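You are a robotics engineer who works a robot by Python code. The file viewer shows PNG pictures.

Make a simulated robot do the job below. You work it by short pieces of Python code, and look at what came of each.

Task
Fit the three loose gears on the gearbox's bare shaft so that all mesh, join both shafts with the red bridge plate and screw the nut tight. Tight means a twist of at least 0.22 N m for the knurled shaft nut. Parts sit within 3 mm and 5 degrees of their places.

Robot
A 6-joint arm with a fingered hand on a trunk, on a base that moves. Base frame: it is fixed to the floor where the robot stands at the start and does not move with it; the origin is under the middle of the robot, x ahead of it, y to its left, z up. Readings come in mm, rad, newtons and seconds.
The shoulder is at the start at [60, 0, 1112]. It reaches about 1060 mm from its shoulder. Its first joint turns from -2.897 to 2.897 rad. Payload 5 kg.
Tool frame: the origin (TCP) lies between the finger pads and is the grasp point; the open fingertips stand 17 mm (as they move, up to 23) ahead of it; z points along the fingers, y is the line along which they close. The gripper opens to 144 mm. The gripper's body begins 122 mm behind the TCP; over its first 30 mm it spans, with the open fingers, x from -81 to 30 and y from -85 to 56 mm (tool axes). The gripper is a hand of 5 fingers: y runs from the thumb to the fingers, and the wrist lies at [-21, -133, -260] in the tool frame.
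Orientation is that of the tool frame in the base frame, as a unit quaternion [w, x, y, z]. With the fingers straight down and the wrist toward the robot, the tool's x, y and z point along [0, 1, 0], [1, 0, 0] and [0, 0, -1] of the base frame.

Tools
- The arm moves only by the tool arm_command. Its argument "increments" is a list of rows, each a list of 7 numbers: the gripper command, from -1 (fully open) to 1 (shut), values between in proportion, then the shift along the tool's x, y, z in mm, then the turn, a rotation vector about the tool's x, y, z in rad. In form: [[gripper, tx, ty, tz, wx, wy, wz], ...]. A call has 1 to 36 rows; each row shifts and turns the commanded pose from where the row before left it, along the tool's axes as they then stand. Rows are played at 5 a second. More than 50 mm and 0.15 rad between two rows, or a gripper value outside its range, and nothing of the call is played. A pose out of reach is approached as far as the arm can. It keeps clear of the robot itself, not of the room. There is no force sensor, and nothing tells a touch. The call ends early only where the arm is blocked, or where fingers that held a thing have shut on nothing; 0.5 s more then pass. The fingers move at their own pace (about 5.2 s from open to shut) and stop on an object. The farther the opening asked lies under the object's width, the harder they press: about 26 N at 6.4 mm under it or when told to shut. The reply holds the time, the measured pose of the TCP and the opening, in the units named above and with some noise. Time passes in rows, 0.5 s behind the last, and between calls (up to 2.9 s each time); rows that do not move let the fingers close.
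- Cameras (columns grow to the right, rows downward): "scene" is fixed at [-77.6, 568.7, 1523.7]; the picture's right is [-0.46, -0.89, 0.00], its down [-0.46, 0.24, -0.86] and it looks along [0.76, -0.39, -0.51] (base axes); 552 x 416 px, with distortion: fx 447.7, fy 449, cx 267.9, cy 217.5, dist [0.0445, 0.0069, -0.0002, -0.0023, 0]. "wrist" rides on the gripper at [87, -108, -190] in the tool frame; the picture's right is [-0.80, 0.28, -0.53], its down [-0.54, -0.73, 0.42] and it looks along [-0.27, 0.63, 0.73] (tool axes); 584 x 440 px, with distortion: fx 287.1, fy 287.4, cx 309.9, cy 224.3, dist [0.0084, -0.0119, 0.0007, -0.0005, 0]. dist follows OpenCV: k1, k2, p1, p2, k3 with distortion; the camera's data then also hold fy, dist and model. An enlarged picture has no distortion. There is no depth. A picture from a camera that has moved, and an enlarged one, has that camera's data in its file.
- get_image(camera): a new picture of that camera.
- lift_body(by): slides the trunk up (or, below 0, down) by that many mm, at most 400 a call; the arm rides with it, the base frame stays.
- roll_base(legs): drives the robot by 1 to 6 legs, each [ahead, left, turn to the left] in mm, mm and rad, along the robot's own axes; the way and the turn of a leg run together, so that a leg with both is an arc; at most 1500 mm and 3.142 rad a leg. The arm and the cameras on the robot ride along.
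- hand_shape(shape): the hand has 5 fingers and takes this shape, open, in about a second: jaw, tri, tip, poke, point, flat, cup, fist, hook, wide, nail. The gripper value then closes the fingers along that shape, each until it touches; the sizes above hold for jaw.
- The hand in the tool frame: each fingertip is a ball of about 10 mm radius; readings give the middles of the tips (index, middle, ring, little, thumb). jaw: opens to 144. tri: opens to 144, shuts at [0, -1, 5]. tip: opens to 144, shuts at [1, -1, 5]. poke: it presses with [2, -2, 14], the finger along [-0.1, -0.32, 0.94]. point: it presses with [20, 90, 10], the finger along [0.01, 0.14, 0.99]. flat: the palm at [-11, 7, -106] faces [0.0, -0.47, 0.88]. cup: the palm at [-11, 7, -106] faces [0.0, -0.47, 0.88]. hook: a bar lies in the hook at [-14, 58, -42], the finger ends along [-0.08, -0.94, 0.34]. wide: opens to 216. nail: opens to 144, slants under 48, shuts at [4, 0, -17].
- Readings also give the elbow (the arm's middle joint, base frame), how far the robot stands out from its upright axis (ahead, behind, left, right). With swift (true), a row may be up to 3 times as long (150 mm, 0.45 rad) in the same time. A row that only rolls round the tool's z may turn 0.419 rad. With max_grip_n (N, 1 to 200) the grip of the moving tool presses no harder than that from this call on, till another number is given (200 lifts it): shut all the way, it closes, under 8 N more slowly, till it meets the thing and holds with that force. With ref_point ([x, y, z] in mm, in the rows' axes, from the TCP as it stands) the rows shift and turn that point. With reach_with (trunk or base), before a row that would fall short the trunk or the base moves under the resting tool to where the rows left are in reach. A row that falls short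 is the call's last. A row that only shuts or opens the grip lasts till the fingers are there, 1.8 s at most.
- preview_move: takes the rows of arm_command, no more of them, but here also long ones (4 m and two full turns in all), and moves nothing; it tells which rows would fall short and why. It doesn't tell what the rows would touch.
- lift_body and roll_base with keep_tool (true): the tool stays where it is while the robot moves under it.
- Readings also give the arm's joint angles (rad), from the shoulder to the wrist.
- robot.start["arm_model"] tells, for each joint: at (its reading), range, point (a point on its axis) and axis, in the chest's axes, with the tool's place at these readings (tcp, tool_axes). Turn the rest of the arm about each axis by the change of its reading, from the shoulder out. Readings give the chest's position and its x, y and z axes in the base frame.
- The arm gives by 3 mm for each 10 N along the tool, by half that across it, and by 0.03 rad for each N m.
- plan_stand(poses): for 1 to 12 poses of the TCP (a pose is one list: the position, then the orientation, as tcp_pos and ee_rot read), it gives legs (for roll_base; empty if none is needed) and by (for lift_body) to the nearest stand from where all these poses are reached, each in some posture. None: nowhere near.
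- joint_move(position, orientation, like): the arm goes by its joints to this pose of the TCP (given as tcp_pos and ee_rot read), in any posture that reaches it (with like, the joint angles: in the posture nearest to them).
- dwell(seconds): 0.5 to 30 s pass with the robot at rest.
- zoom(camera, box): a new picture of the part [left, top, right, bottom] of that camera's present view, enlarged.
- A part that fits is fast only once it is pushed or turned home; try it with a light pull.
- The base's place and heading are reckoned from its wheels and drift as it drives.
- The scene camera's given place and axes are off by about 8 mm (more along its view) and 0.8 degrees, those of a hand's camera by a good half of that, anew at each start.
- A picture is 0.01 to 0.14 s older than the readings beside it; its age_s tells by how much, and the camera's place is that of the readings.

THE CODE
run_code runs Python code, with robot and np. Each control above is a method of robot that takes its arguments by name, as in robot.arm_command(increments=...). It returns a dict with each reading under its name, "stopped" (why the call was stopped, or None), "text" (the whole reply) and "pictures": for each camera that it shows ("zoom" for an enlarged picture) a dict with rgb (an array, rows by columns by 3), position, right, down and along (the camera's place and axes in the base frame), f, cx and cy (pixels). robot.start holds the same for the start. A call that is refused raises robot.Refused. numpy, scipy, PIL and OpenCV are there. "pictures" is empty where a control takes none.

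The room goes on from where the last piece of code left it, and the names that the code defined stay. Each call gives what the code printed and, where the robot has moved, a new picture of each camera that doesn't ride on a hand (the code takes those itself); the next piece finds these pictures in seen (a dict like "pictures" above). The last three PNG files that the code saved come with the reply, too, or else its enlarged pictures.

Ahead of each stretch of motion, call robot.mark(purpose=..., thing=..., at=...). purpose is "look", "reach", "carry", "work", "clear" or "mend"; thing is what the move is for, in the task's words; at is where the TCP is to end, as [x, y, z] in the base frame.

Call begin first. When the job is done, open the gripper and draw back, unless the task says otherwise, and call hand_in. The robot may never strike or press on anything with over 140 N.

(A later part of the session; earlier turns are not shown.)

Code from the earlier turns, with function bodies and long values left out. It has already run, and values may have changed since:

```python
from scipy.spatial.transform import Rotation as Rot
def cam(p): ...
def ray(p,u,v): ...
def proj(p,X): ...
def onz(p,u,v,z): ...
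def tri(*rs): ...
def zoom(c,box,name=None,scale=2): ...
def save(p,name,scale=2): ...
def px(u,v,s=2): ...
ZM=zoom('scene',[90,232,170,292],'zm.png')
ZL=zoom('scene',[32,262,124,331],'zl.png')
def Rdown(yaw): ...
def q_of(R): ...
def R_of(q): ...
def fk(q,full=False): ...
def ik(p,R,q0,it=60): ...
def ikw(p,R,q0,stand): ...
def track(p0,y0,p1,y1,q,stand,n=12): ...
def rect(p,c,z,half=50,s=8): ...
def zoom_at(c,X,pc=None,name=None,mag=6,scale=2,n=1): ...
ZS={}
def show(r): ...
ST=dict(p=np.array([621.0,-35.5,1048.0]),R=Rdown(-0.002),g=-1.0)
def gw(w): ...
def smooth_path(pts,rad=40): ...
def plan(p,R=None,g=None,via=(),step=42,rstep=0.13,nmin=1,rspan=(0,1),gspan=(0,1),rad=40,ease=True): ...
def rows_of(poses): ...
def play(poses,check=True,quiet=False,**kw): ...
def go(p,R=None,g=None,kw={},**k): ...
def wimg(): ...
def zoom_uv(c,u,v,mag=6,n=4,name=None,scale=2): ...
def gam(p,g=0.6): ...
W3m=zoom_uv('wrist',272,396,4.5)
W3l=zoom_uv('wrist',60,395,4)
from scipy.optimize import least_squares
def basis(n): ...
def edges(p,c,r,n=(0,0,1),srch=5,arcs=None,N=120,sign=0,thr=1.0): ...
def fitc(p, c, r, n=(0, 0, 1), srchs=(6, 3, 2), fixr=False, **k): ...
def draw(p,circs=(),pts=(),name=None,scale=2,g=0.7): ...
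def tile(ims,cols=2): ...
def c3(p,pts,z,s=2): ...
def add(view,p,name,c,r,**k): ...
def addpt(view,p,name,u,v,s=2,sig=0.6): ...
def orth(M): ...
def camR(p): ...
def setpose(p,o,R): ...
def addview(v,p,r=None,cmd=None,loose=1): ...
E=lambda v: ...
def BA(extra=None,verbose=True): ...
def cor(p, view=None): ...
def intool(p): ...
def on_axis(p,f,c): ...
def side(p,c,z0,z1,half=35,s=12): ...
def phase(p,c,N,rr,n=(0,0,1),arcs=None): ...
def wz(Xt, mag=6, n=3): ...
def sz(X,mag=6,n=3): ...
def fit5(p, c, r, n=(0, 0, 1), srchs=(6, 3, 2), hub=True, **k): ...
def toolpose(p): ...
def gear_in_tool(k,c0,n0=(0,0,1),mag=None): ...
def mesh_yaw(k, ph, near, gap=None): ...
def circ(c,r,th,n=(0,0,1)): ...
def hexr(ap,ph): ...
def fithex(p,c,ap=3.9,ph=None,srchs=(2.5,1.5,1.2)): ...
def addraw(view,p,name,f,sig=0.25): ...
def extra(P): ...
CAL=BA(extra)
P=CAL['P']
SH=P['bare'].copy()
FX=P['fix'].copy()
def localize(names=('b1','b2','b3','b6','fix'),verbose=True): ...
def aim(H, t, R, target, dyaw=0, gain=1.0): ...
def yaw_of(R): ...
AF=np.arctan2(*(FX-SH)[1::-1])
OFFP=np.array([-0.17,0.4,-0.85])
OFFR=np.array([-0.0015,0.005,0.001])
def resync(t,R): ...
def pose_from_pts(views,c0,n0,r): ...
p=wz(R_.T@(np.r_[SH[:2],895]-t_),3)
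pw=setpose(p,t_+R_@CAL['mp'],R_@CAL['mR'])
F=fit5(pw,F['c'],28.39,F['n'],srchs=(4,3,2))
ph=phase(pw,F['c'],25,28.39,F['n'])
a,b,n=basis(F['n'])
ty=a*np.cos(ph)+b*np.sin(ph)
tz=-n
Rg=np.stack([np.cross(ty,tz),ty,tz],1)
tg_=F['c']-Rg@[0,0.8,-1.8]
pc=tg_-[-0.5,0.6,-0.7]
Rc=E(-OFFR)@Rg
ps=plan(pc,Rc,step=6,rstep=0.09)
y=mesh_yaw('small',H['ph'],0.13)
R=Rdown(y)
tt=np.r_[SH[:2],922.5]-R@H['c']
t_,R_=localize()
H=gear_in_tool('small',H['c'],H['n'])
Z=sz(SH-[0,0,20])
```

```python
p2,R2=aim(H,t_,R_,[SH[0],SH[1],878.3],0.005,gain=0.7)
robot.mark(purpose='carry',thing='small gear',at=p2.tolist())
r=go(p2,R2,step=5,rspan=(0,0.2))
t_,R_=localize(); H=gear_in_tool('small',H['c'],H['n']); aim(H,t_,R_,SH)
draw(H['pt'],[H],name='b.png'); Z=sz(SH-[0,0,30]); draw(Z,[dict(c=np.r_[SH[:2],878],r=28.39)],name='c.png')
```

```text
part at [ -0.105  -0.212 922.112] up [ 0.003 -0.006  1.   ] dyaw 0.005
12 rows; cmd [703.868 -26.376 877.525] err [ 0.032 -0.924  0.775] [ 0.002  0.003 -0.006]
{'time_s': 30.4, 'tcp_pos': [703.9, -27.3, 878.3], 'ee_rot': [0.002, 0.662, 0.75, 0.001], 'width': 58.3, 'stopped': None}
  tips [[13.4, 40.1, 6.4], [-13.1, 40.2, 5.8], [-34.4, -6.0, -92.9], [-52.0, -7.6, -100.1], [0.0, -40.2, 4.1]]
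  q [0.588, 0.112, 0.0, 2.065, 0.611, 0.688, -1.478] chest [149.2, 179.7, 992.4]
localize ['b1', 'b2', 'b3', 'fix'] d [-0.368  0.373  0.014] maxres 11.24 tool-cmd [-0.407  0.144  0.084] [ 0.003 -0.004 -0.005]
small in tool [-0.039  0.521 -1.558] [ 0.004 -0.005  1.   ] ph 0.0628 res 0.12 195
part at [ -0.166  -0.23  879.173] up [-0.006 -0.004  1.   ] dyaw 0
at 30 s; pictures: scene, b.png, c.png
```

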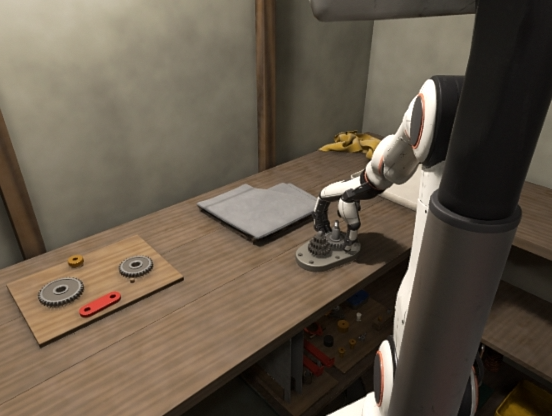

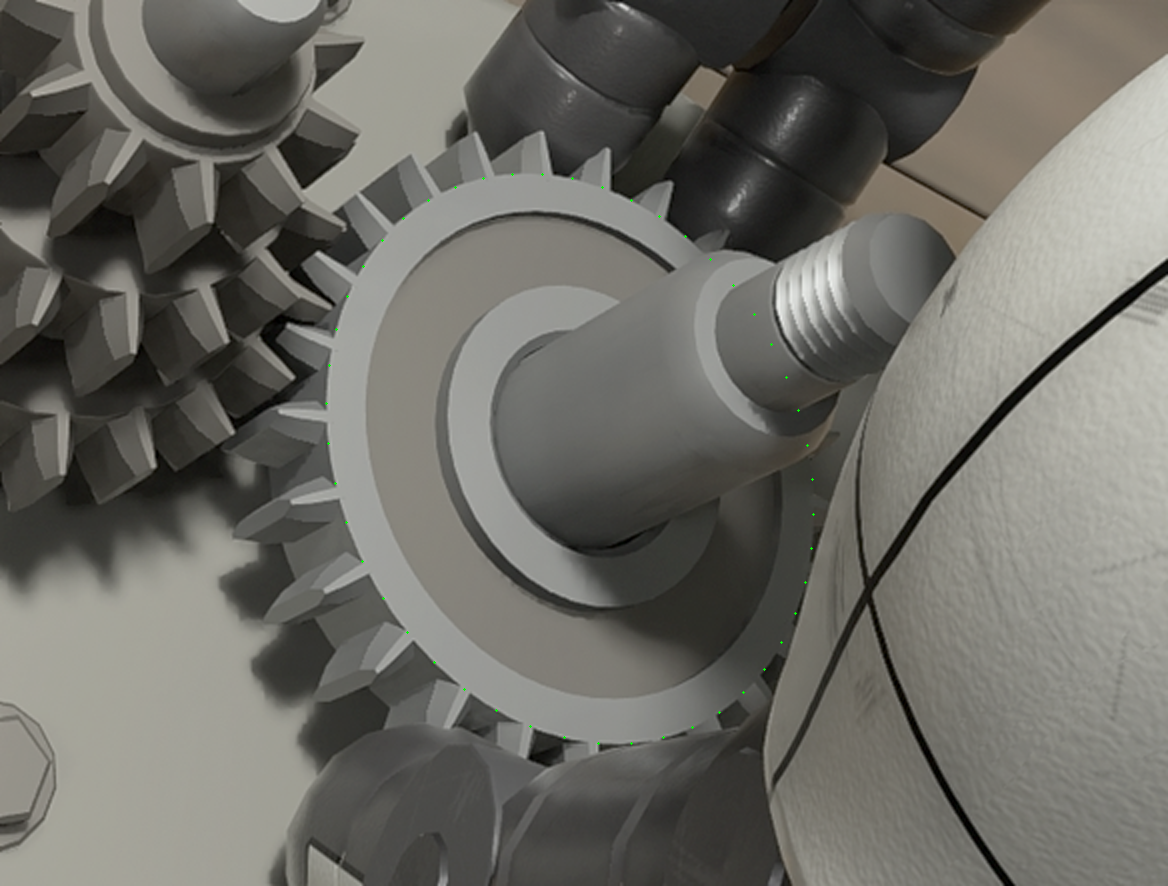

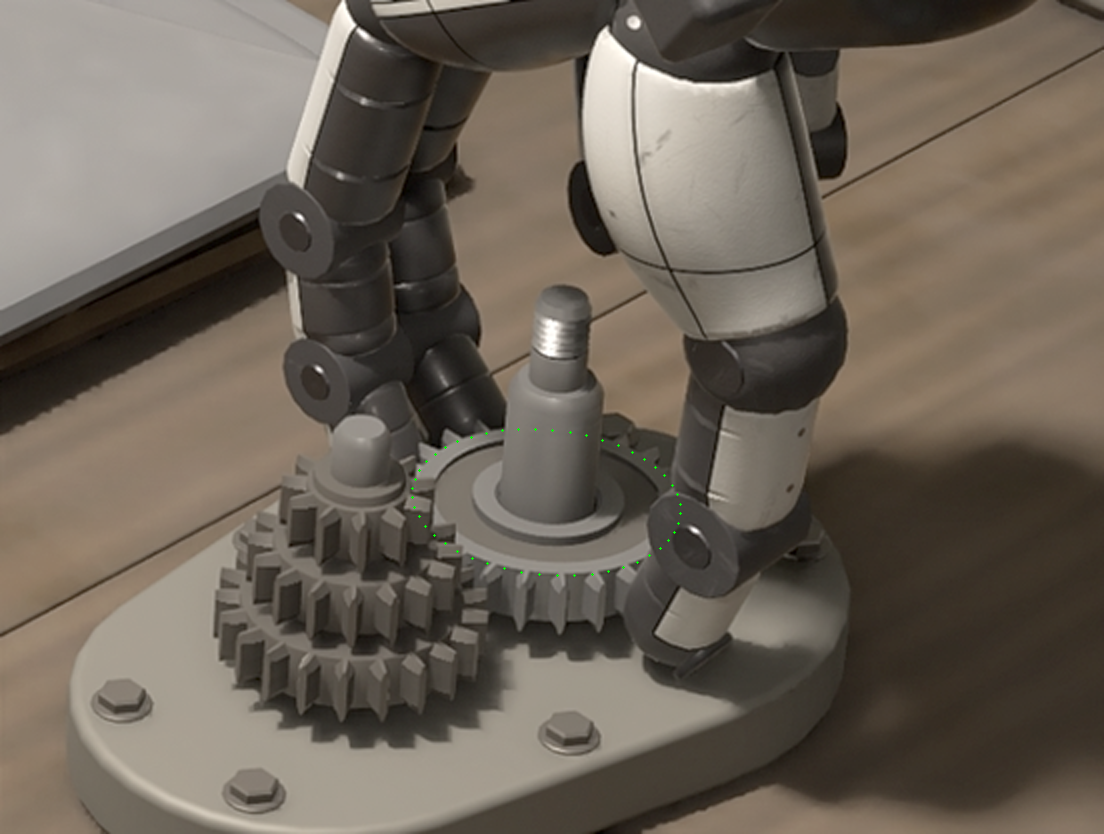

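```python
def on_toolx(p,u,v,t,R,x=0):
    o,d=ray(p,*px(u,v)); o=R.T@(o-t); d=R.T@d; return o+d*(x-o[0])/d[0]
for x in (0,3):
    print('nail at 58',on_toolx(Z,678,679,t_,R_,x),'at 82',on_toolx(Z,750,507,np.array([703.75,-25.79,925.3]),R_of([-0.007,0.649,0.76,0.005]),x))
phm=phase(cor(W3m,'w3'),P['med'],30,34.64); print('med phase',phm,phase(cor(ZS['med']),P['med'],30,34.64))
phl=phase(cor(W3l,'w3'),P['large'],35,40.89); print('large phase',phl,phase(cor(ZS['large']),P['large'],35,40.89))
pm=cor(ZM); print('peg',onz(pm,*px(579,650),859.4),onz(pm,*px(585,690),851.4))
pl=cor(ZL); print('holes',onz(pl,*px(658,571),859.4),onz(pl,*px(960,416),859.4))
robot.mark(purpose='clear',thing='small gear',at=[SH[0],SH[1],965])
p0=ST['p'].copy()
r=play([(p0,ST['R'],gw(76))])
Z=sz(SH-[0,0,30]); f=fitc(Z,np.r_[SH[:2],878.9],16.02,srchs=(4,2,1.5),sign=-1,arcs=[(50,230)]); print('hub',on_axis(Z,f,SH)); draw(Z,[f],name='c.png')
```

```text
nail at 58 [  0.    -42.941  20.509] at 82 [  0.    -56.905  18.375]
nail at 58 [  3.    -45.776  17.588] at 82 [  3.    -59.5    15.885]
med phase 0.1658062789394613 0.1658062789394613
large phase 0.010471975511965978 0.020943951023931956
peg [802.53  470.256 859.4  ] [802.085 470.624 851.4  ]
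holes [743.978 575.79  859.4  ] [761.561 520.906 859.4  ]
1 rows; cmd [703.868 -26.376 877.525] err [-0.468 -0.724  0.475] [ 0.002  0.003 -0.006]
{'time_s': 31.9, 'tcp_pos': [703.4, -27.1, 878.0], 'ee_rot': [0.002, 0.662, 0.75, 0.001], 'width': 79.1, 'stopped': None}
  tips [[12.7, 47.8, 6.8], [-13.3, 52.0, 4.4], [-35.2, -10.4, -79.9], [-52.3, -10.0, -90.1], [-0.8, -49.9, 4.3]]
  q [0.588, 0.112, 0.0, 2.066, 0.614, 0.686, -1.482] chest [149.0, 179.7, 992.4]
hub (np.float64(879.02), np.float64(16.0), 0.51)
at 32 s; pictures: scene, c.png
```

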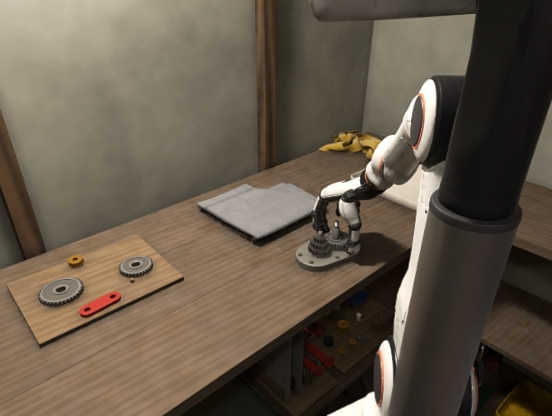

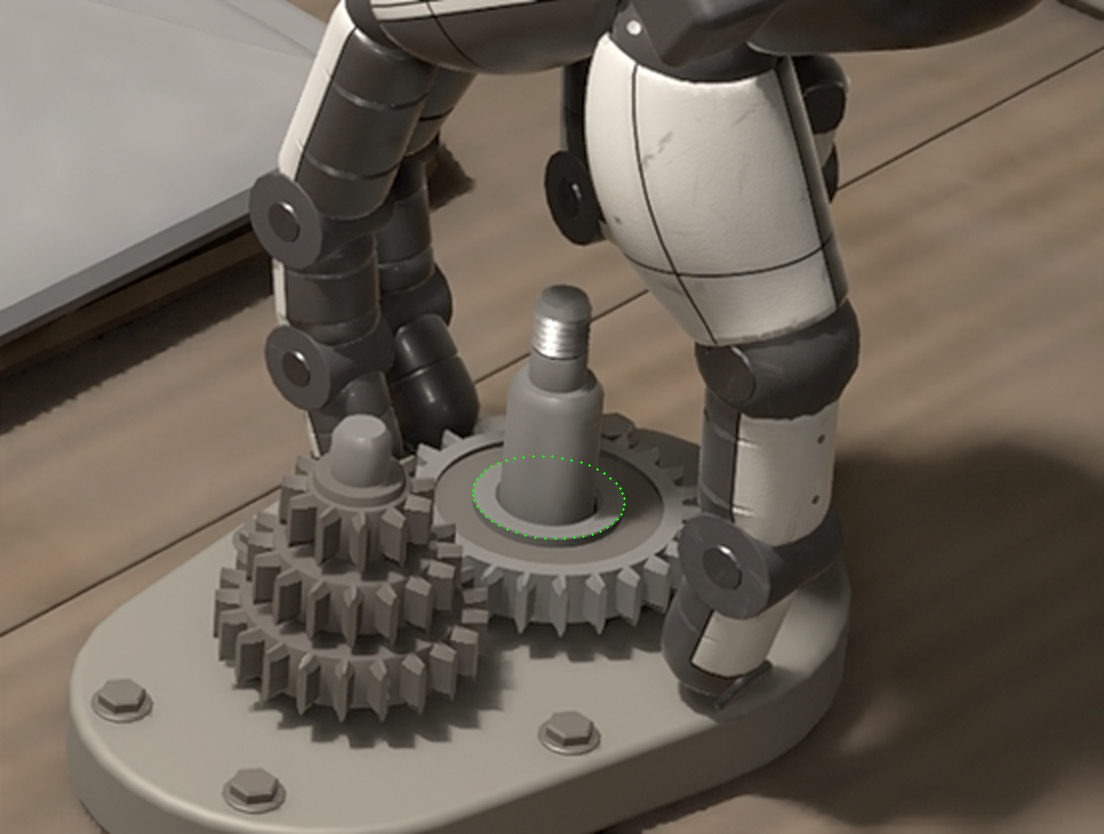

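```python
yaw=0.1658+np.pi/30; Rm=Rdown(yaw)@E([-0.02,0,0]); print('thumb/finger z',(Rm@[0,-47,4])[2],(Rm@[0,47,6])[2])
tp=np.r_[P['med'][:2],869.0]-Rdown(yaw)@[0,-3,0]
robot.mark(purpose='reach',thing='middle gear',at=tp.tolist())
ps=plan(tp+[0,0,10],Rm,gw(98),via=[[p0[0],p0[1],985],[tp[0]-5,tp[1]-15,950]],rspan=(0.2,0.85),gspan=(0.15,0.6),rad=35)
ps[-1]=(tp+[0,0,8],Rm,gw(98)); ps+=[(tp+[0,0,2.5],Rm,gw(98)),(tp,Rm,gw(98))]
print(np.array([p[0] for p in ps]).round(0)[[0,1,2,3,4,5,-7,-6,-5,-4,-3]])
r=play(ps)
H=gear_in_tool('med',[0,-3,4.5]); draw(H['pt'],[H],name='b.png'); save(gam(sz(P['med'])),'c.png')
```

```text
thumb/finger z -4.939137361252966 -5.058862705412812
[[704. -26. 887.]
 [704. -26. 912.]
 [704. -26. 953.]
 [712.  -1. 980.]
 [724.  38. 980.]
 [736.  77. 977.]
 [831. 390. 953.]
 [843. 428. 944.]
 [848. 445. 910.]
 [850. 450. 887.]
 [850. 451. 877.]]
20 rows; cmd [850.47  451.489 869.   ] err [-146.77  -477.289   24.1  ] [-0.007  0.012 -0.146]
{'time_s': 32.5, 'tcp_pos': [703.7, -25.8, 893.1], 'ee_rot': [0.004, 0.662, 0.75, 0.001], 'width': 75.5, 'stopped': 'stopped in row 2: the held thing left the tool; the commanded pose is now the measured one'}
  tips [[12.7, 47.8, 6.8], [-12.9, 48.2, 6.3], [-35.2, -10.4, -79.9], [-51.7, -10.7, -88.2], [-0.8, -49.9, 4.3]]
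  q [0.588, 0.091, 0.0, 2.047, 0.565, 0.717, -1.443] chest [148.9, 179.8, 992.4]
STOPPED time_s: 32.5
tcp_pos: [703.7, -25.8, 893.1]
ee_rot: [0.004, 0.662, 0.75, 0.001]
width: 75.5
shape: tri
fingertips: [[12.7, 47.8, 6.8], [-12.9, 48.2, 6.3], [-35.2, -10.4, -79.9], [-51.7, -10.7, -88.2], [-0.8, -49.9, 4.3]]
joint angles: [0.588, 0.091, 0.0, 2.047, 0.565, 0.717, -1.443]
elbow: [267.4, 138.5, 1340.7]
joints allow a turn about the tool's z of: [0.349, -1.571]
trunk travel left (down, up): [-401.0, 189.0]
robot x, y, heading: [150.1, 178.9, -0.003]
stands out: [653.0, 319.0, 319.0, 319.0]
chest position: [148.9, 179.8, 992.4]
chest axes: [[1.0, -0.002, -0.0005], [0.002, 1.0, 0.0001], [0.0005, -0.0001, 1.0]]
stopped in row 2: the held thing left the tool; the commanded pose is now the measured one
med in tool [-0.392 -1.308  9.15 ] [-0.042 -0.002  0.999] ph 0.1536 res 0.73 89
at 33 s; pictures: scene, b.png, c.png
```

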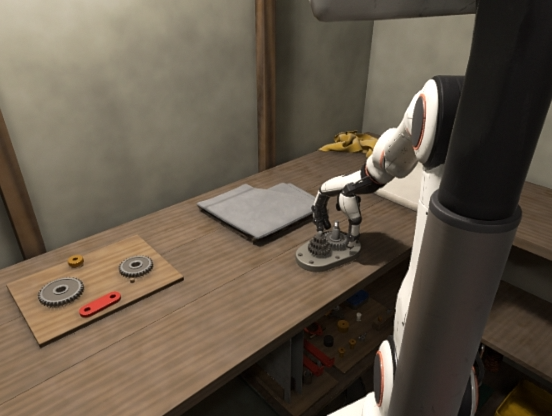

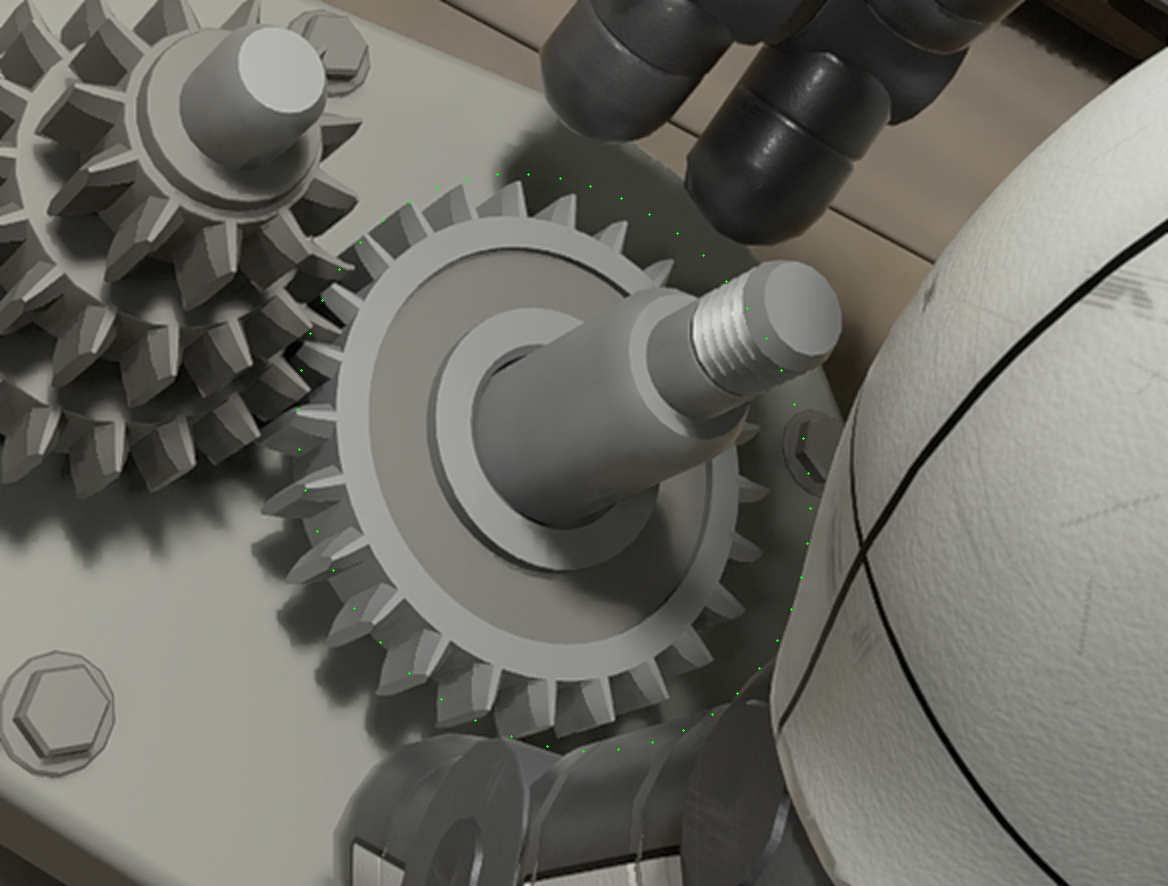

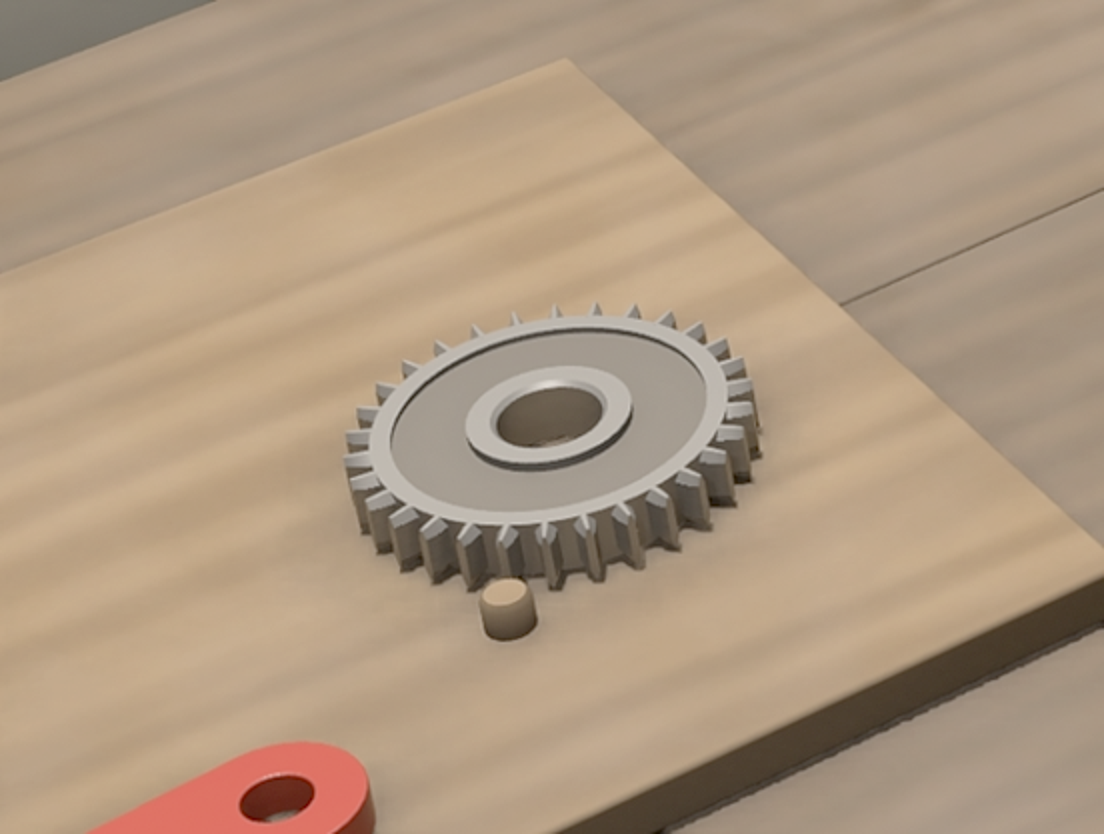

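```python
t_,R_=localize(('b1','b2','b3','fix'))
OFFP=np.array([-0.2,0.3,-0.3]); OFFR=np.array([-0.001,0.002,0.0]); resync(t_,R_)
def wc(p,t,R): return setpose(p,t+R@CAL['mp'],R@CAL['mR'])
def stack_phase(t,R):
    q=wc(wz(R.T@(np.r_[FX[:2],890]-t),4),t,R); out=[]
    for N,z in ((21,878),(16,892),(11,906)):
        pit=2*np.pi/N; ph=phase(q,np.r_[FX[:2],z],N,N*1.25-2.86,arcs=[(90,280)])
        out.append((ph-(AF+np.pi)+pit/2)%pit-pit/2)
    return np.array(out)
print('stack turned by',stack_phase(t_,R_))
p0=ST['p'].copy()
ps=plan(tp+[0,0,10],Rm,gw(98),via=[[p0[0],p0[1],985],[tp[0]-5,tp[1]-15,950]],rspan=(0.2,0.85),gspan=(0.0,0.5),rad=35)
ps[-1]=(tp+[0,0,8],Rm,gw(98)); ps+=[(tp+[0,0,2.5],Rm,gw(98)),(tp,Rm,gw(98))]
r=play(ps)
H=gear_in_tool('med',[0,-3,4.5]); draw(H['pt'],[H],name='b.png'); Z=sz(P['med']); save(gam(Z),'c.png')
```

```text
localize ['b1', 'b2', 'b3', 'fix'] d [-0.128 -0.553 -0.016] maxres 0.92 tool-cmd [-146.614 -477.829   23.132] [-0.005  0.016 -0.143]
stack turned by [-0.014 -0.019 -0.024]
20 rows; cmd [850.47  451.489 869.   ] err [ 0.23   0.411 -0.2  ] [-0.007  0.008  0.   ]
{'time_s': 37.5, 'tcp_pos': [850.7, 451.9, 868.8], 'ee_rot': [0.005, 0.605, 0.796, 0.003], 'width': 98.0, 'stopped': None}
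  tips [[11.9, 59.9, 5.8], [-11.9, 59.2, 6.2], [-34.8, -10.2, -78.5], [-51.9, -11.0, -88.5], [0.0, -61.2, 4.2]]
  q [-0.396, 0.429, 0.0, 1.658, -0.316, 0.471, 0.157] chest [149.0, 180.6, 991.7]
med in tool [-0.631 -3.886  3.926] [ 0.005 -0.012  1.   ] ph 0.0 res 0.11 204
at 37 s; pictures: scene, b.png, c.png
```

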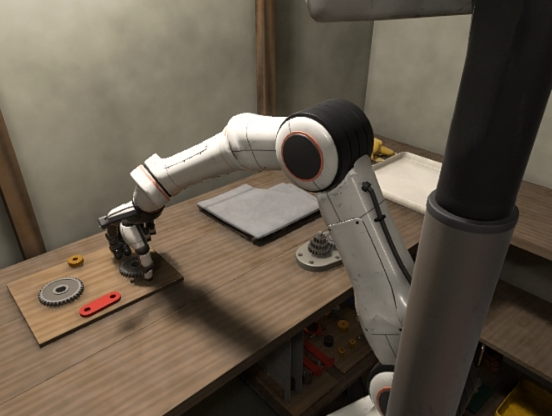

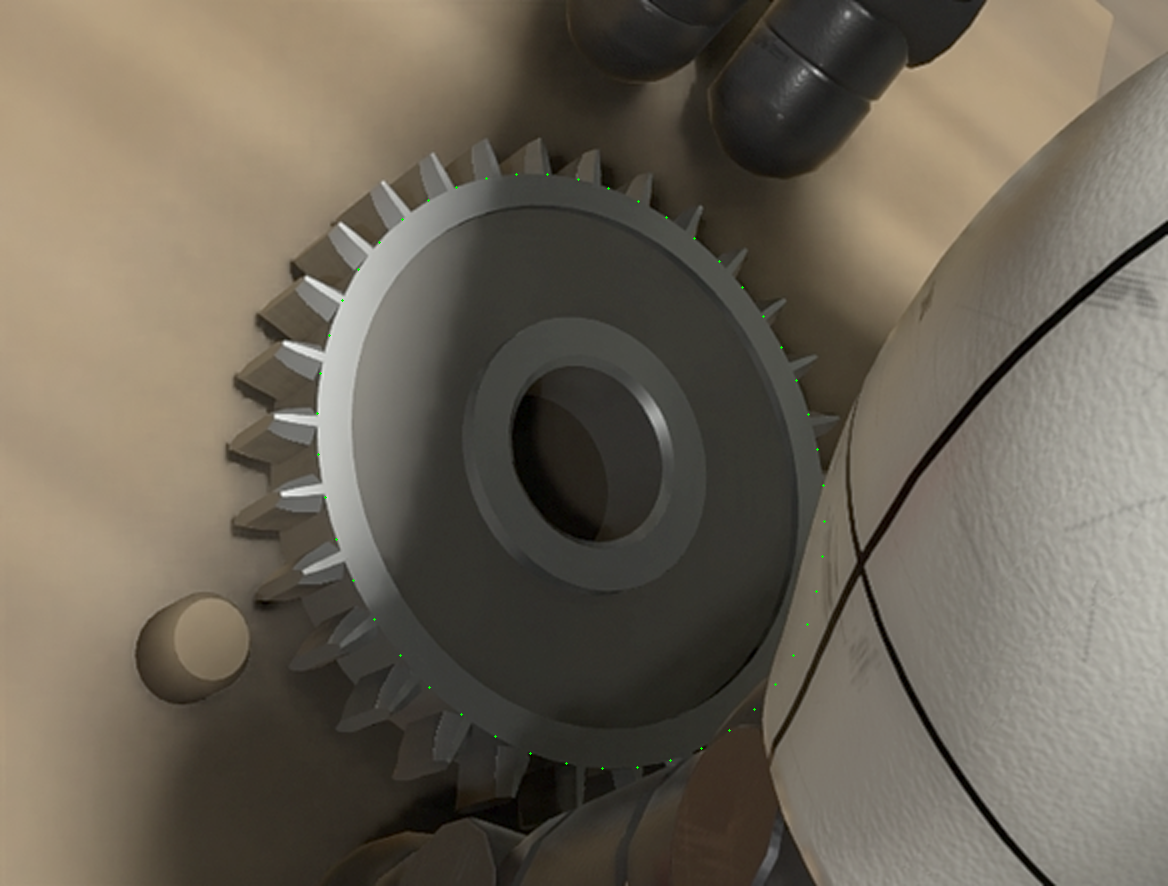

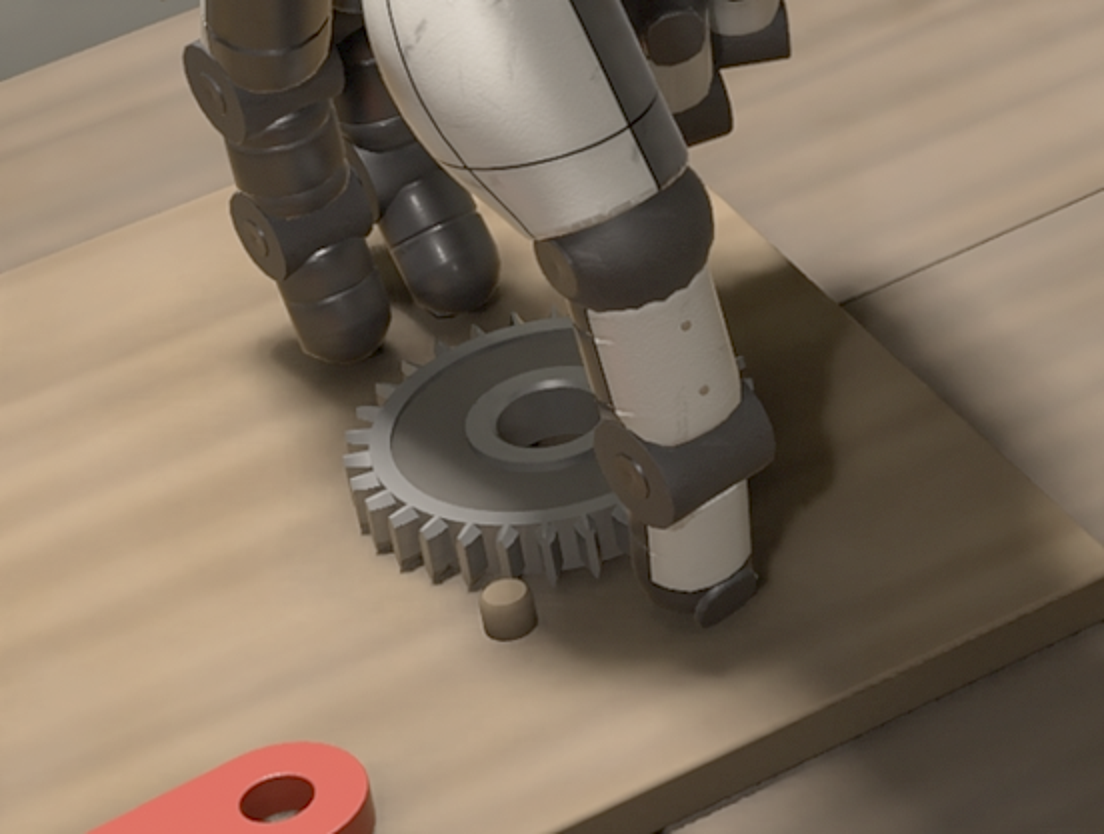

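```python
def depth(H,r):
    out=[]
    for k in (0,1,4):
        d=np.array(r['fingertips'][k])-H['c']; h=d@H['n']; out.append((round(float(h),1),round(float(np.linalg.norm(d-h*H['n'])),1)))
    print('tips (under top, radius)',out)
q=tp-[0,0,2.2]
r=play([(q,Rm,gw(88)),(q,Rm,gw(66)),(q,Rm,gw(66))],max_grip_n=12)
H=gear_in_tool('med',H['c'],H['n']); depth(H,r); draw(H['pt'],[H],name='b.png'); Z=sz(P['med']); save(gam(Z),'c.png')
print(fit5(Z,P['med'],34.64,srchs=(6,3,2,1.5),sign=-1))
```

```text
3 rows; cmd [850.47  451.489 866.8  ] err [ 0.03  -0.889  1.7  ] [-0.005  0.014  0.003]
{'time_s': 39.1, 'tcp_pos': [850.5, 450.6, 868.5], 'ee_rot': [0.002, 0.604, 0.797, 0.002], 'width': 69.9, 'stopped': None}
  tips [[11.9, 42.5, 6.5], [-12.7, 43.3, 5.2], [-35.9, -9.1, -88.2], [-52.8, -8.9, -95.2], [0.0, -50.1, 4.6]]
  q [-0.394, 0.429, 0.0, 1.655, -0.305, 0.478, 0.145] chest [148.7, 180.5, 991.7]
med in tool [-0.818 -2.972  4.317] [ 0.002 -0.004  1.   ] ph 0.0175 res 0.12 213
tips (under top, radius) [(2.0, 47.2), (0.7, 47.8), (0.5, 47.1)]
{'c': array([844.986, 450.707, 865.965]), 'r': 34.64, 'n': array([-0.001, -0.001,  1.   ]), 'res': np.float64(0.08859738360492511), 'N': 146}
at 39 s; pictures: scene, b.png, c.png
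```

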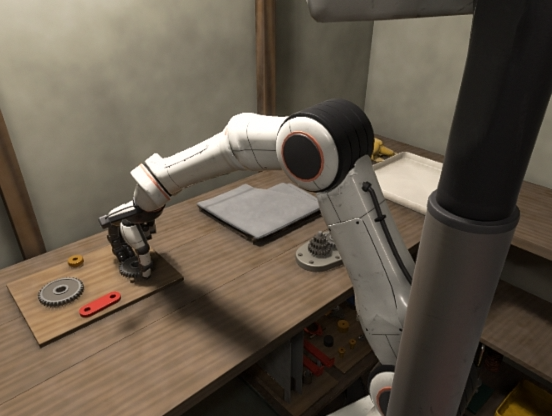

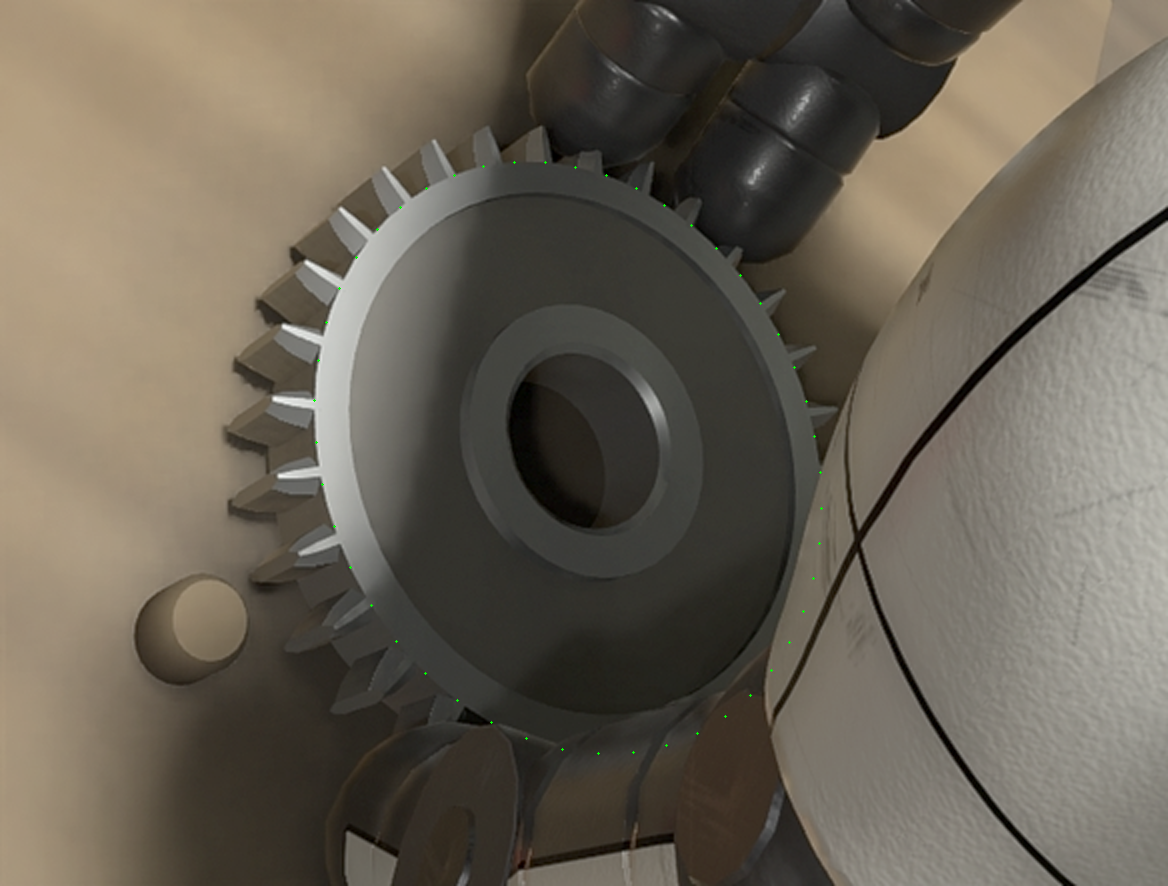

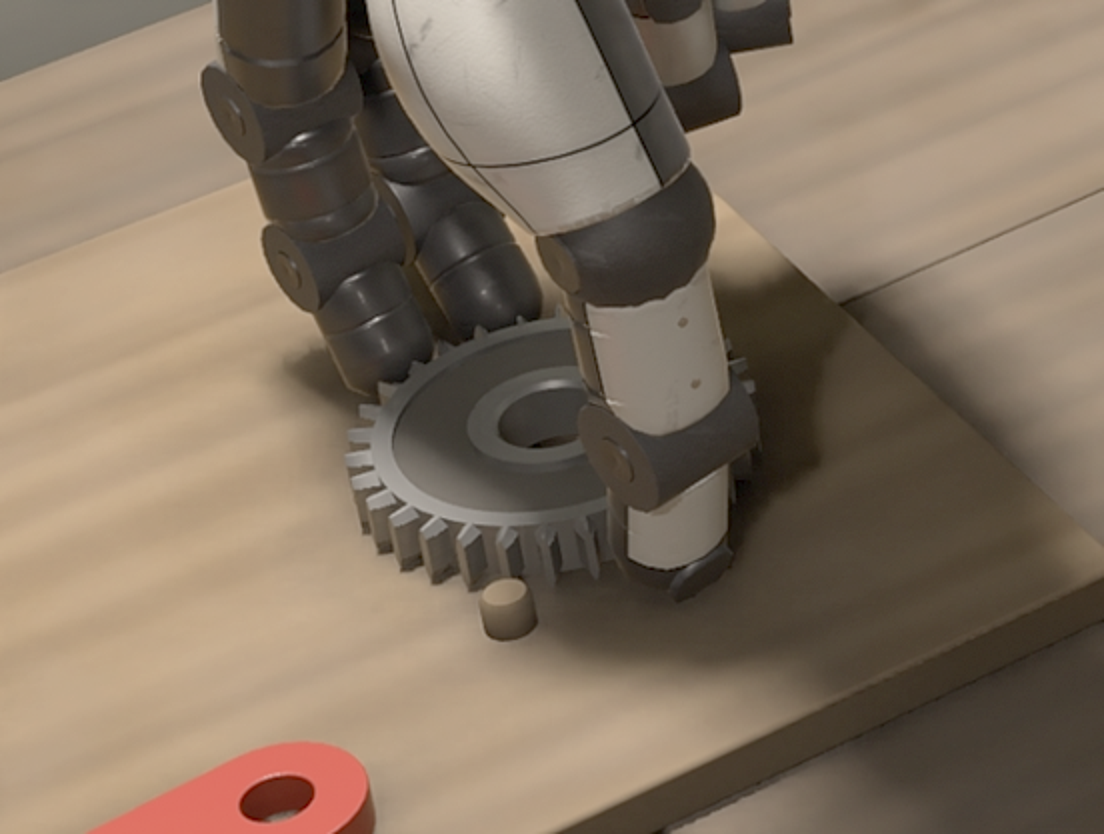

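```python
robot.mark(purpose='carry',thing='middle gear',at=[SH[0]+3,SH[1],896])
r=go(tp+[0,0,25],step=10)
H=gear_in_tool('med',H['c'],H['n']); depth(H,r); draw(H['pt'],[H],name='b.png')
```

```text
6 rows; cmd [850.47  451.489 894.   ] err [ 1.33  -2.089 -0.7  ] [-0.003  0.002  0.   ]
{'time_s': 40.8, 'tcp_pos': [851.8, 449.4, 893.3], 'ee_rot': [0.006, 0.605, 0.796, 0.006], 'width': 69.1, 'stopped': None}
  tips [[13.1, 42.8, 6.8], [-12.1, 43.5, 6.5], [-35.8, -6.6, -92.0], [-53.4, -7.6, -99.8], [0.3, -49.1, 4.4]]
  q [-0.394, 0.396, 0.0, 1.644, -0.311, 0.517, 0.126] chest [149.4, 180.8, 991.6]
med in tool [-0.701 -2.245  5.02 ] [ 0.041 -0.001  0.999] ph 0.0175 res 0.11 224
tips (under top, radius) [(2.3, 47.1), (0.9, 47.2), (-0.5, 46.9)]
at 41 s; pictures: scene, b.png
```

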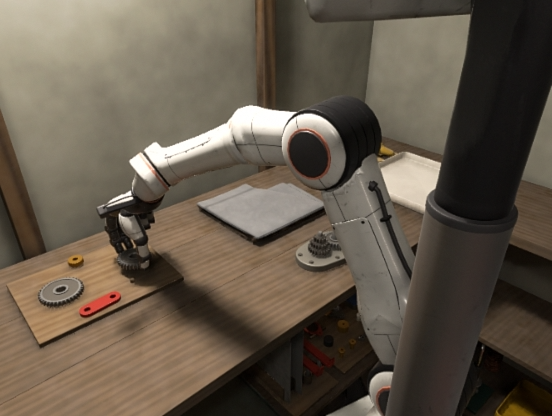

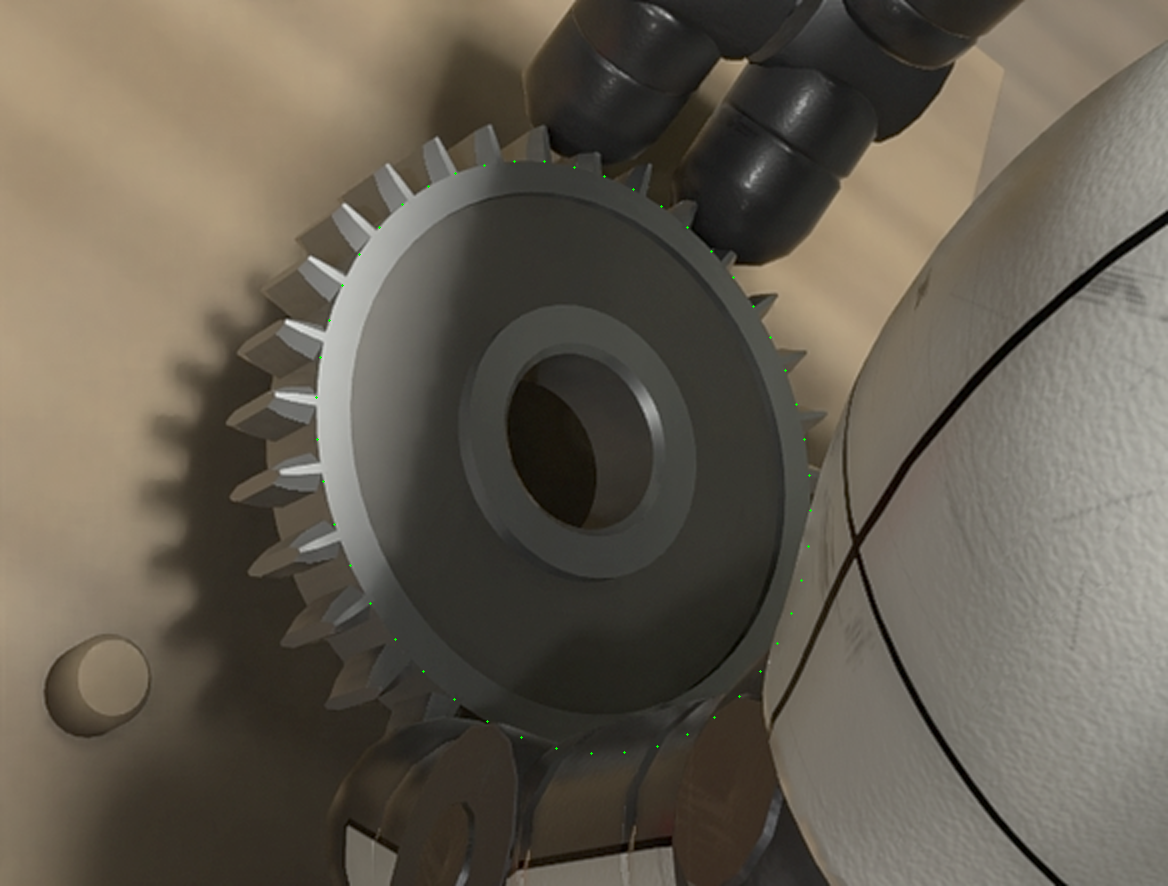

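```python
def level(H,y):
    R=Rdown(y); n=-R@H['n']; return E(np.cross(n,[0,0,1.]))@R
OFFP=np.array([-0.2,0.36,-0.9]); OFFR=np.array([-0.001,0.004,0.002])
y=mesh_yaw('med',H['ph'],0.18)+0.008; R=level(H,y); print(y)
tt=np.r_[SH[:2],924]-R@H['c']-OFFP
ps=plan(tt+[0,0,22],E(-OFFR)@R,via=[[848,440,972],tt+[0,0,48]],step=44,rspan=(0.1,0.85),rad=22)
ps[-2]=(tt+[0,0,27],*ps[-1][1:]); ps[-1]=(tt+[0,0,16],*ps[-1][1:]); ps+=[(tt+[0,0,7],*ps[-1][1:]),(tt,*ps[-1][1:])]
print((np.array([p[0] for p in ps])-tt).round(0)[-8:])
r=play(ps)
t_,R_=localize(('b1','b2','b3','fix')); H=gear_in_tool('med',H['c'],H['n']); depth(H,r)
p2,R2=aim(H,t_,R_,[SH[0],SH[1],892],mesh_yaw('med',H['ph'],yaw_of(R_))-yaw_of(R_)); print(stack_phase(t_,R_))
draw(H['pt'],[H],name='b.png'); Z=sz(SH-[0,0,20]); draw(Z,[dict(c=t_+R_@H['c'],r=34.64)],name='c.png')
```

```text
0.1165350499835591
[[ 40. 133.  46.]
 [ 28.  92.  47.]
 [ 16.  51.  47.]
 [  4.  12.  47.]
 [  0.   0.  27.]
 [  0.   0.  16.]
 [  0.   0.   7.]
 [  0.   0.   0.]]
18 rows; cmd [706.448 -25.175 929.89 ] err [-0.648  0.275 -0.49 ] [-0.002  0.002 -0.004]
{'time_s': 45.4, 'tcp_pos': [705.8, -24.9, 929.4], 'ee_rot': [0.017, 0.667, 0.745, -0.013], 'width': 69.1, 'stopped': None}
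  tips [[13.0, 43.8, 6.7], [-12.1, 43.5, 6.5], [-35.8, -6.6, -92.0], [-53.4, -7.6, -99.8], [0.3, -49.1, 4.4]]
  q [0.559, 0.026, 0.0, 2.021, 0.438, 0.738, -1.302] chest [148.7, 179.5, 991.6]
localize ['b1', 'b2', 'b3', 'fix'] d [-0.628  0.261 -0.886] maxres 12.12 tool-cmd [ 0.19   0.725 -0.43 ] [-0.004  0.001 -0.002]
med in tool [-0.514 -2.221  5.064] [0.055 0.001 0.998] ph 0.0175 res 0.07 213
tips (under top, radius) [(2.4, 47.9), (0.9, 47.2), (-0.7, 46.9)]
part at [  0.406   0.547 924.414] up [-0.004 -0.011  1.   ] dyaw -0.0039
[0.004 0.004 0.009]
at 45 s; pictures: scene, b.png, c.png
```

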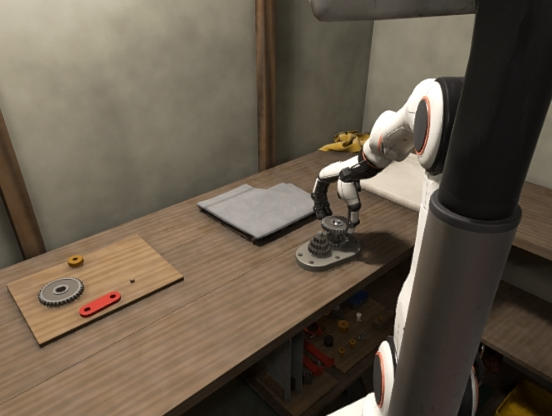

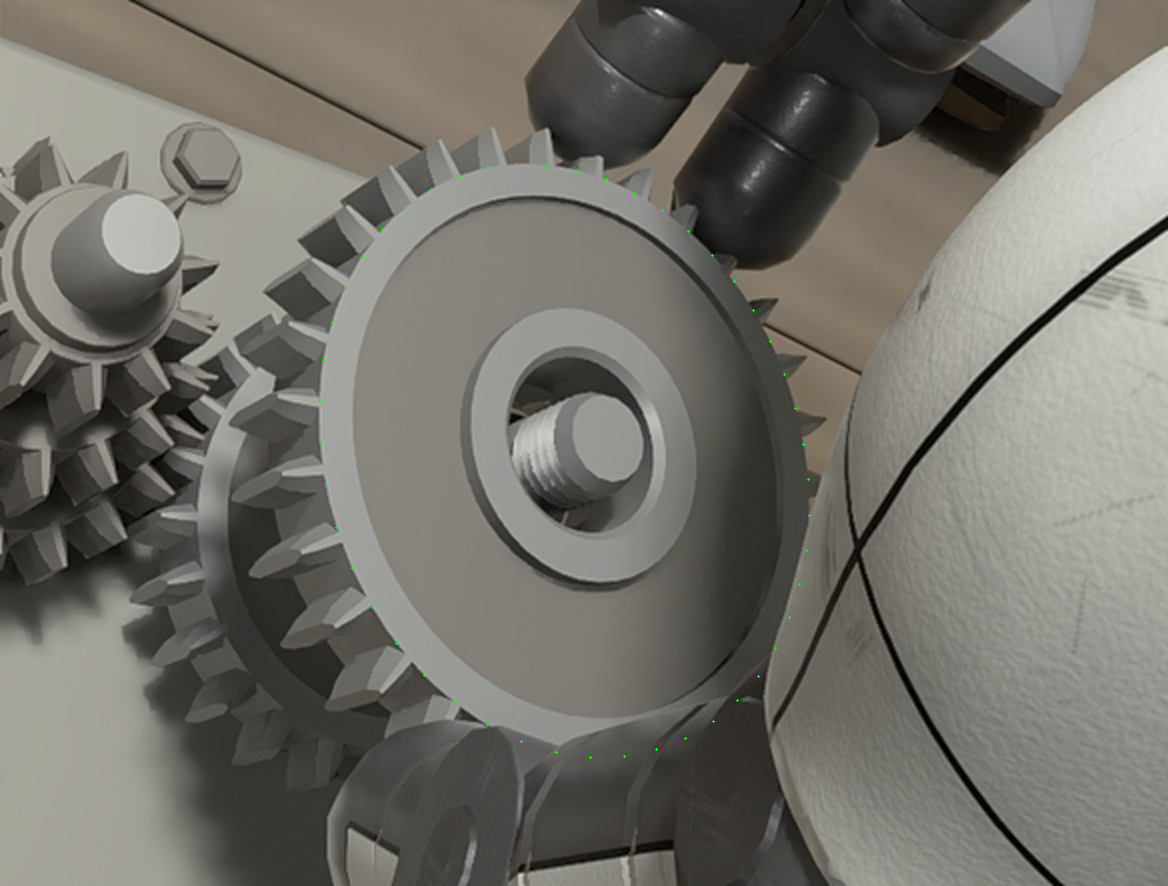

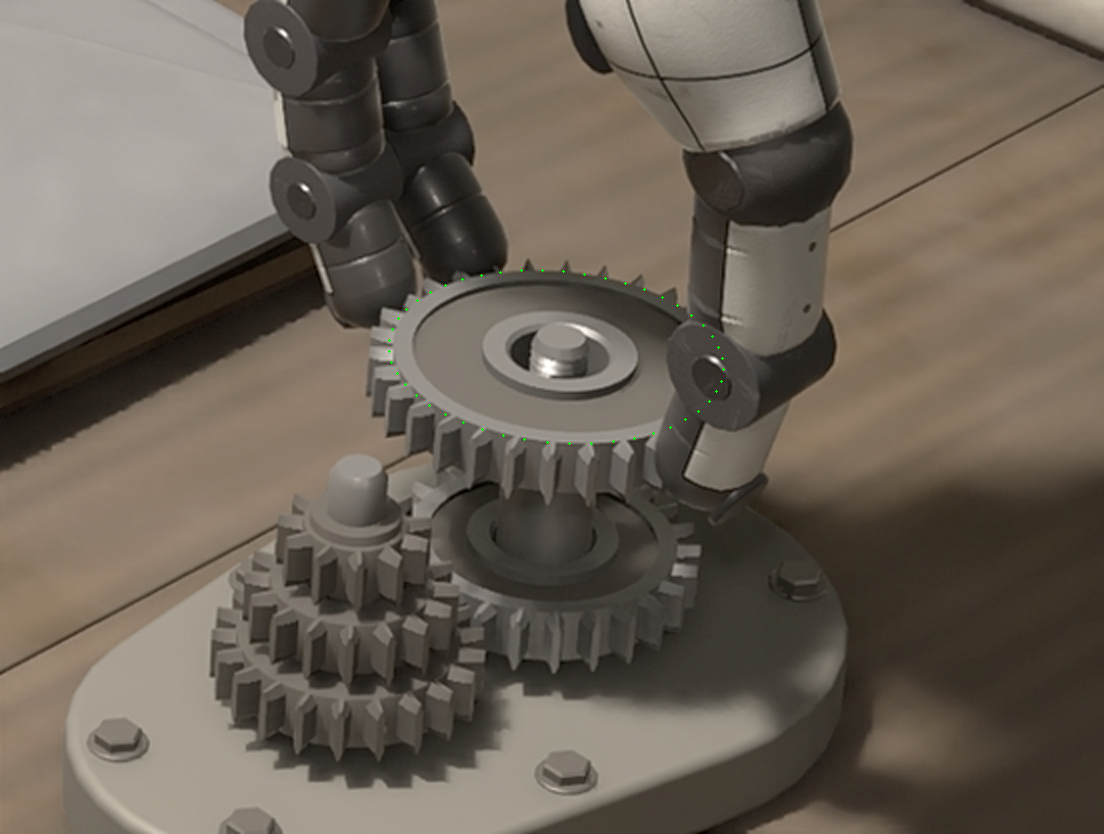

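```python
import inspect
def localize(names=('b1','b2','b3','b6','fix'),verbose=True):
    w=wimg(); t,R=toolpose(w); q=cor(w); pics={}
    for n in names:
        u,v=proj(q,P[n])[0]
        if 8<u<576 and 8<v<432: pics[n]=zoom_uv('wrist',u,v,5,2)
    x=np.zeros(6)
    for it in range(2):
        obs=[]
        for n,p in pics.items():
            pc=wc(p,t+x[:3],E(x[3:])@R)
            try:
                if n[1].isdigit():
                    ds=(-1.2,0,1.2) if it==0 else (-0.5,0,0.5)
                    fl=[fithex(pc,P[n]+[dx,dy,0],3.8,0.2,srchs=(3,2,1.5,1.2)) for dx in ds for dy in ds]
                    fl=[f for f in fl if f and f['sc']>35 and abs(f['ap']-3.8)<0.1]
                    if not fl: continue
                    f=max(fl,key=lambda f:f['sc'])
                else:
                    f=fitc(pc,P[n],CAL['r'][n],srchs=(8,4,2,1.5) if it==0 else (3,2,1.5))
                    if f['res']>0.2 or abs(f['r']-CAL['r'][n])>0.15: continue
            except Exception as ex: continue
            obs.append((n,p,f['uv']))
        def res(x):
            t2=t+x[:3]; R2=E(x[3:])@R
            return np.concatenate([x/[1,1,1,.001,.001,.001]]+[(proj(wc(p,t2,R2),P[n])[0]-uv)/0.3 for n,p,uv in obs])
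        while True:
            o=least_squares(res,x,x_scale=[1,1,1,.001,.001,.001],loss='soft_l1'); x=o.x
            e=np.abs(o.fun[6:]).reshape(-1,2).max(1) if obs else np.zeros(1)
            if e.max()<3 or len(obs)<=2: break
            obs.pop(int(e.argmax()))
    t2=t+x[:3]; R2=E(x[3:])@R
    if verbose: print('localize',[n for n,_,_ in obs],'d',x[:3],'maxres',e.max().round(2),'tool-cmd',t2-ST['p'],Rot.from_matrix(R2@ST['R'].T).as_rotvec())
    return t2,R2
t_,R_=localize(('b1','b2','b3','b6','fix','bare'))
p2,R2=aim(H,t_,R_,[SH[0],SH[1],891.7],-0.003)
assert np.linalg.norm((p2-ST['p'])[:2])<1.2
r=go(p2,R2,step=5,rspan=(0,0.15),via=[np.r_[p2[:2],ST['p'][2]-3]],rad=2)
t_,R_=localize(('b1','b2','b3','fix')); H=gear_in_tool('med',H['c'],H['n']); aim(H,t_,R_,SH)
draw(H['pt'],[H],name='b.png'); Z=sz(SH-[0,0,30]); draw(Z,[dict(c=np.r_[SH[:2],892],r=34.64)],name='c.png')
```

```text
localize ['b1', 'b2', 'b3', 'b6', 'fix', 'bare'] d [-1.099  0.531 -0.605] maxres 1.32 tool-cmd [-0.282  0.995 -0.148] [-0.001  0.003 -0.003]
part at [ -0.078   0.83  924.698] up [-0.002 -0.014  1.   ] dyaw -0.003
10 rows; cmd [706.539 -25.942 896.874] err [ 0.161 -0.258  1.326] [-0.    -0.001 -0.001]
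{'time_s': 47.8, 'tcp_pos': [706.7, -26.2, 898.2], 'ee_rot': [0.021, 0.667, 0.745, -0.017], 'width': 69.2, 'stopped': None}
  tips [[12.8, 42.5, 5.0], [-12.1, 43.5, 6.5], [-36.4, -6.5, -93.3], [-52.6, -6.7, -101.2], [0.3, -49.1, 4.4]]
  q [0.555, 0.061, 0.0, 2.068, 0.529, 0.649, -1.367] chest [148.6, 179.5, 991.6]
localize ['b1', 'b2', 'b3', 'fix'] d [-0.755  0.12  -1.53 ] maxres 2.56 tool-cmd [-0.119  1.046  0.028] [ 0.    -0.001 -0.   ]
med in tool [-0.821 -2.261  4.965] [ 0.056 -0.002  0.998] ph 0.0087 res 0.1 201
part at [  0.177  -0.251 891.981] up [-0.001 -0.003  1.   ] dyaw 0
at 48 s; pictures: scene, b.png, c.png
```

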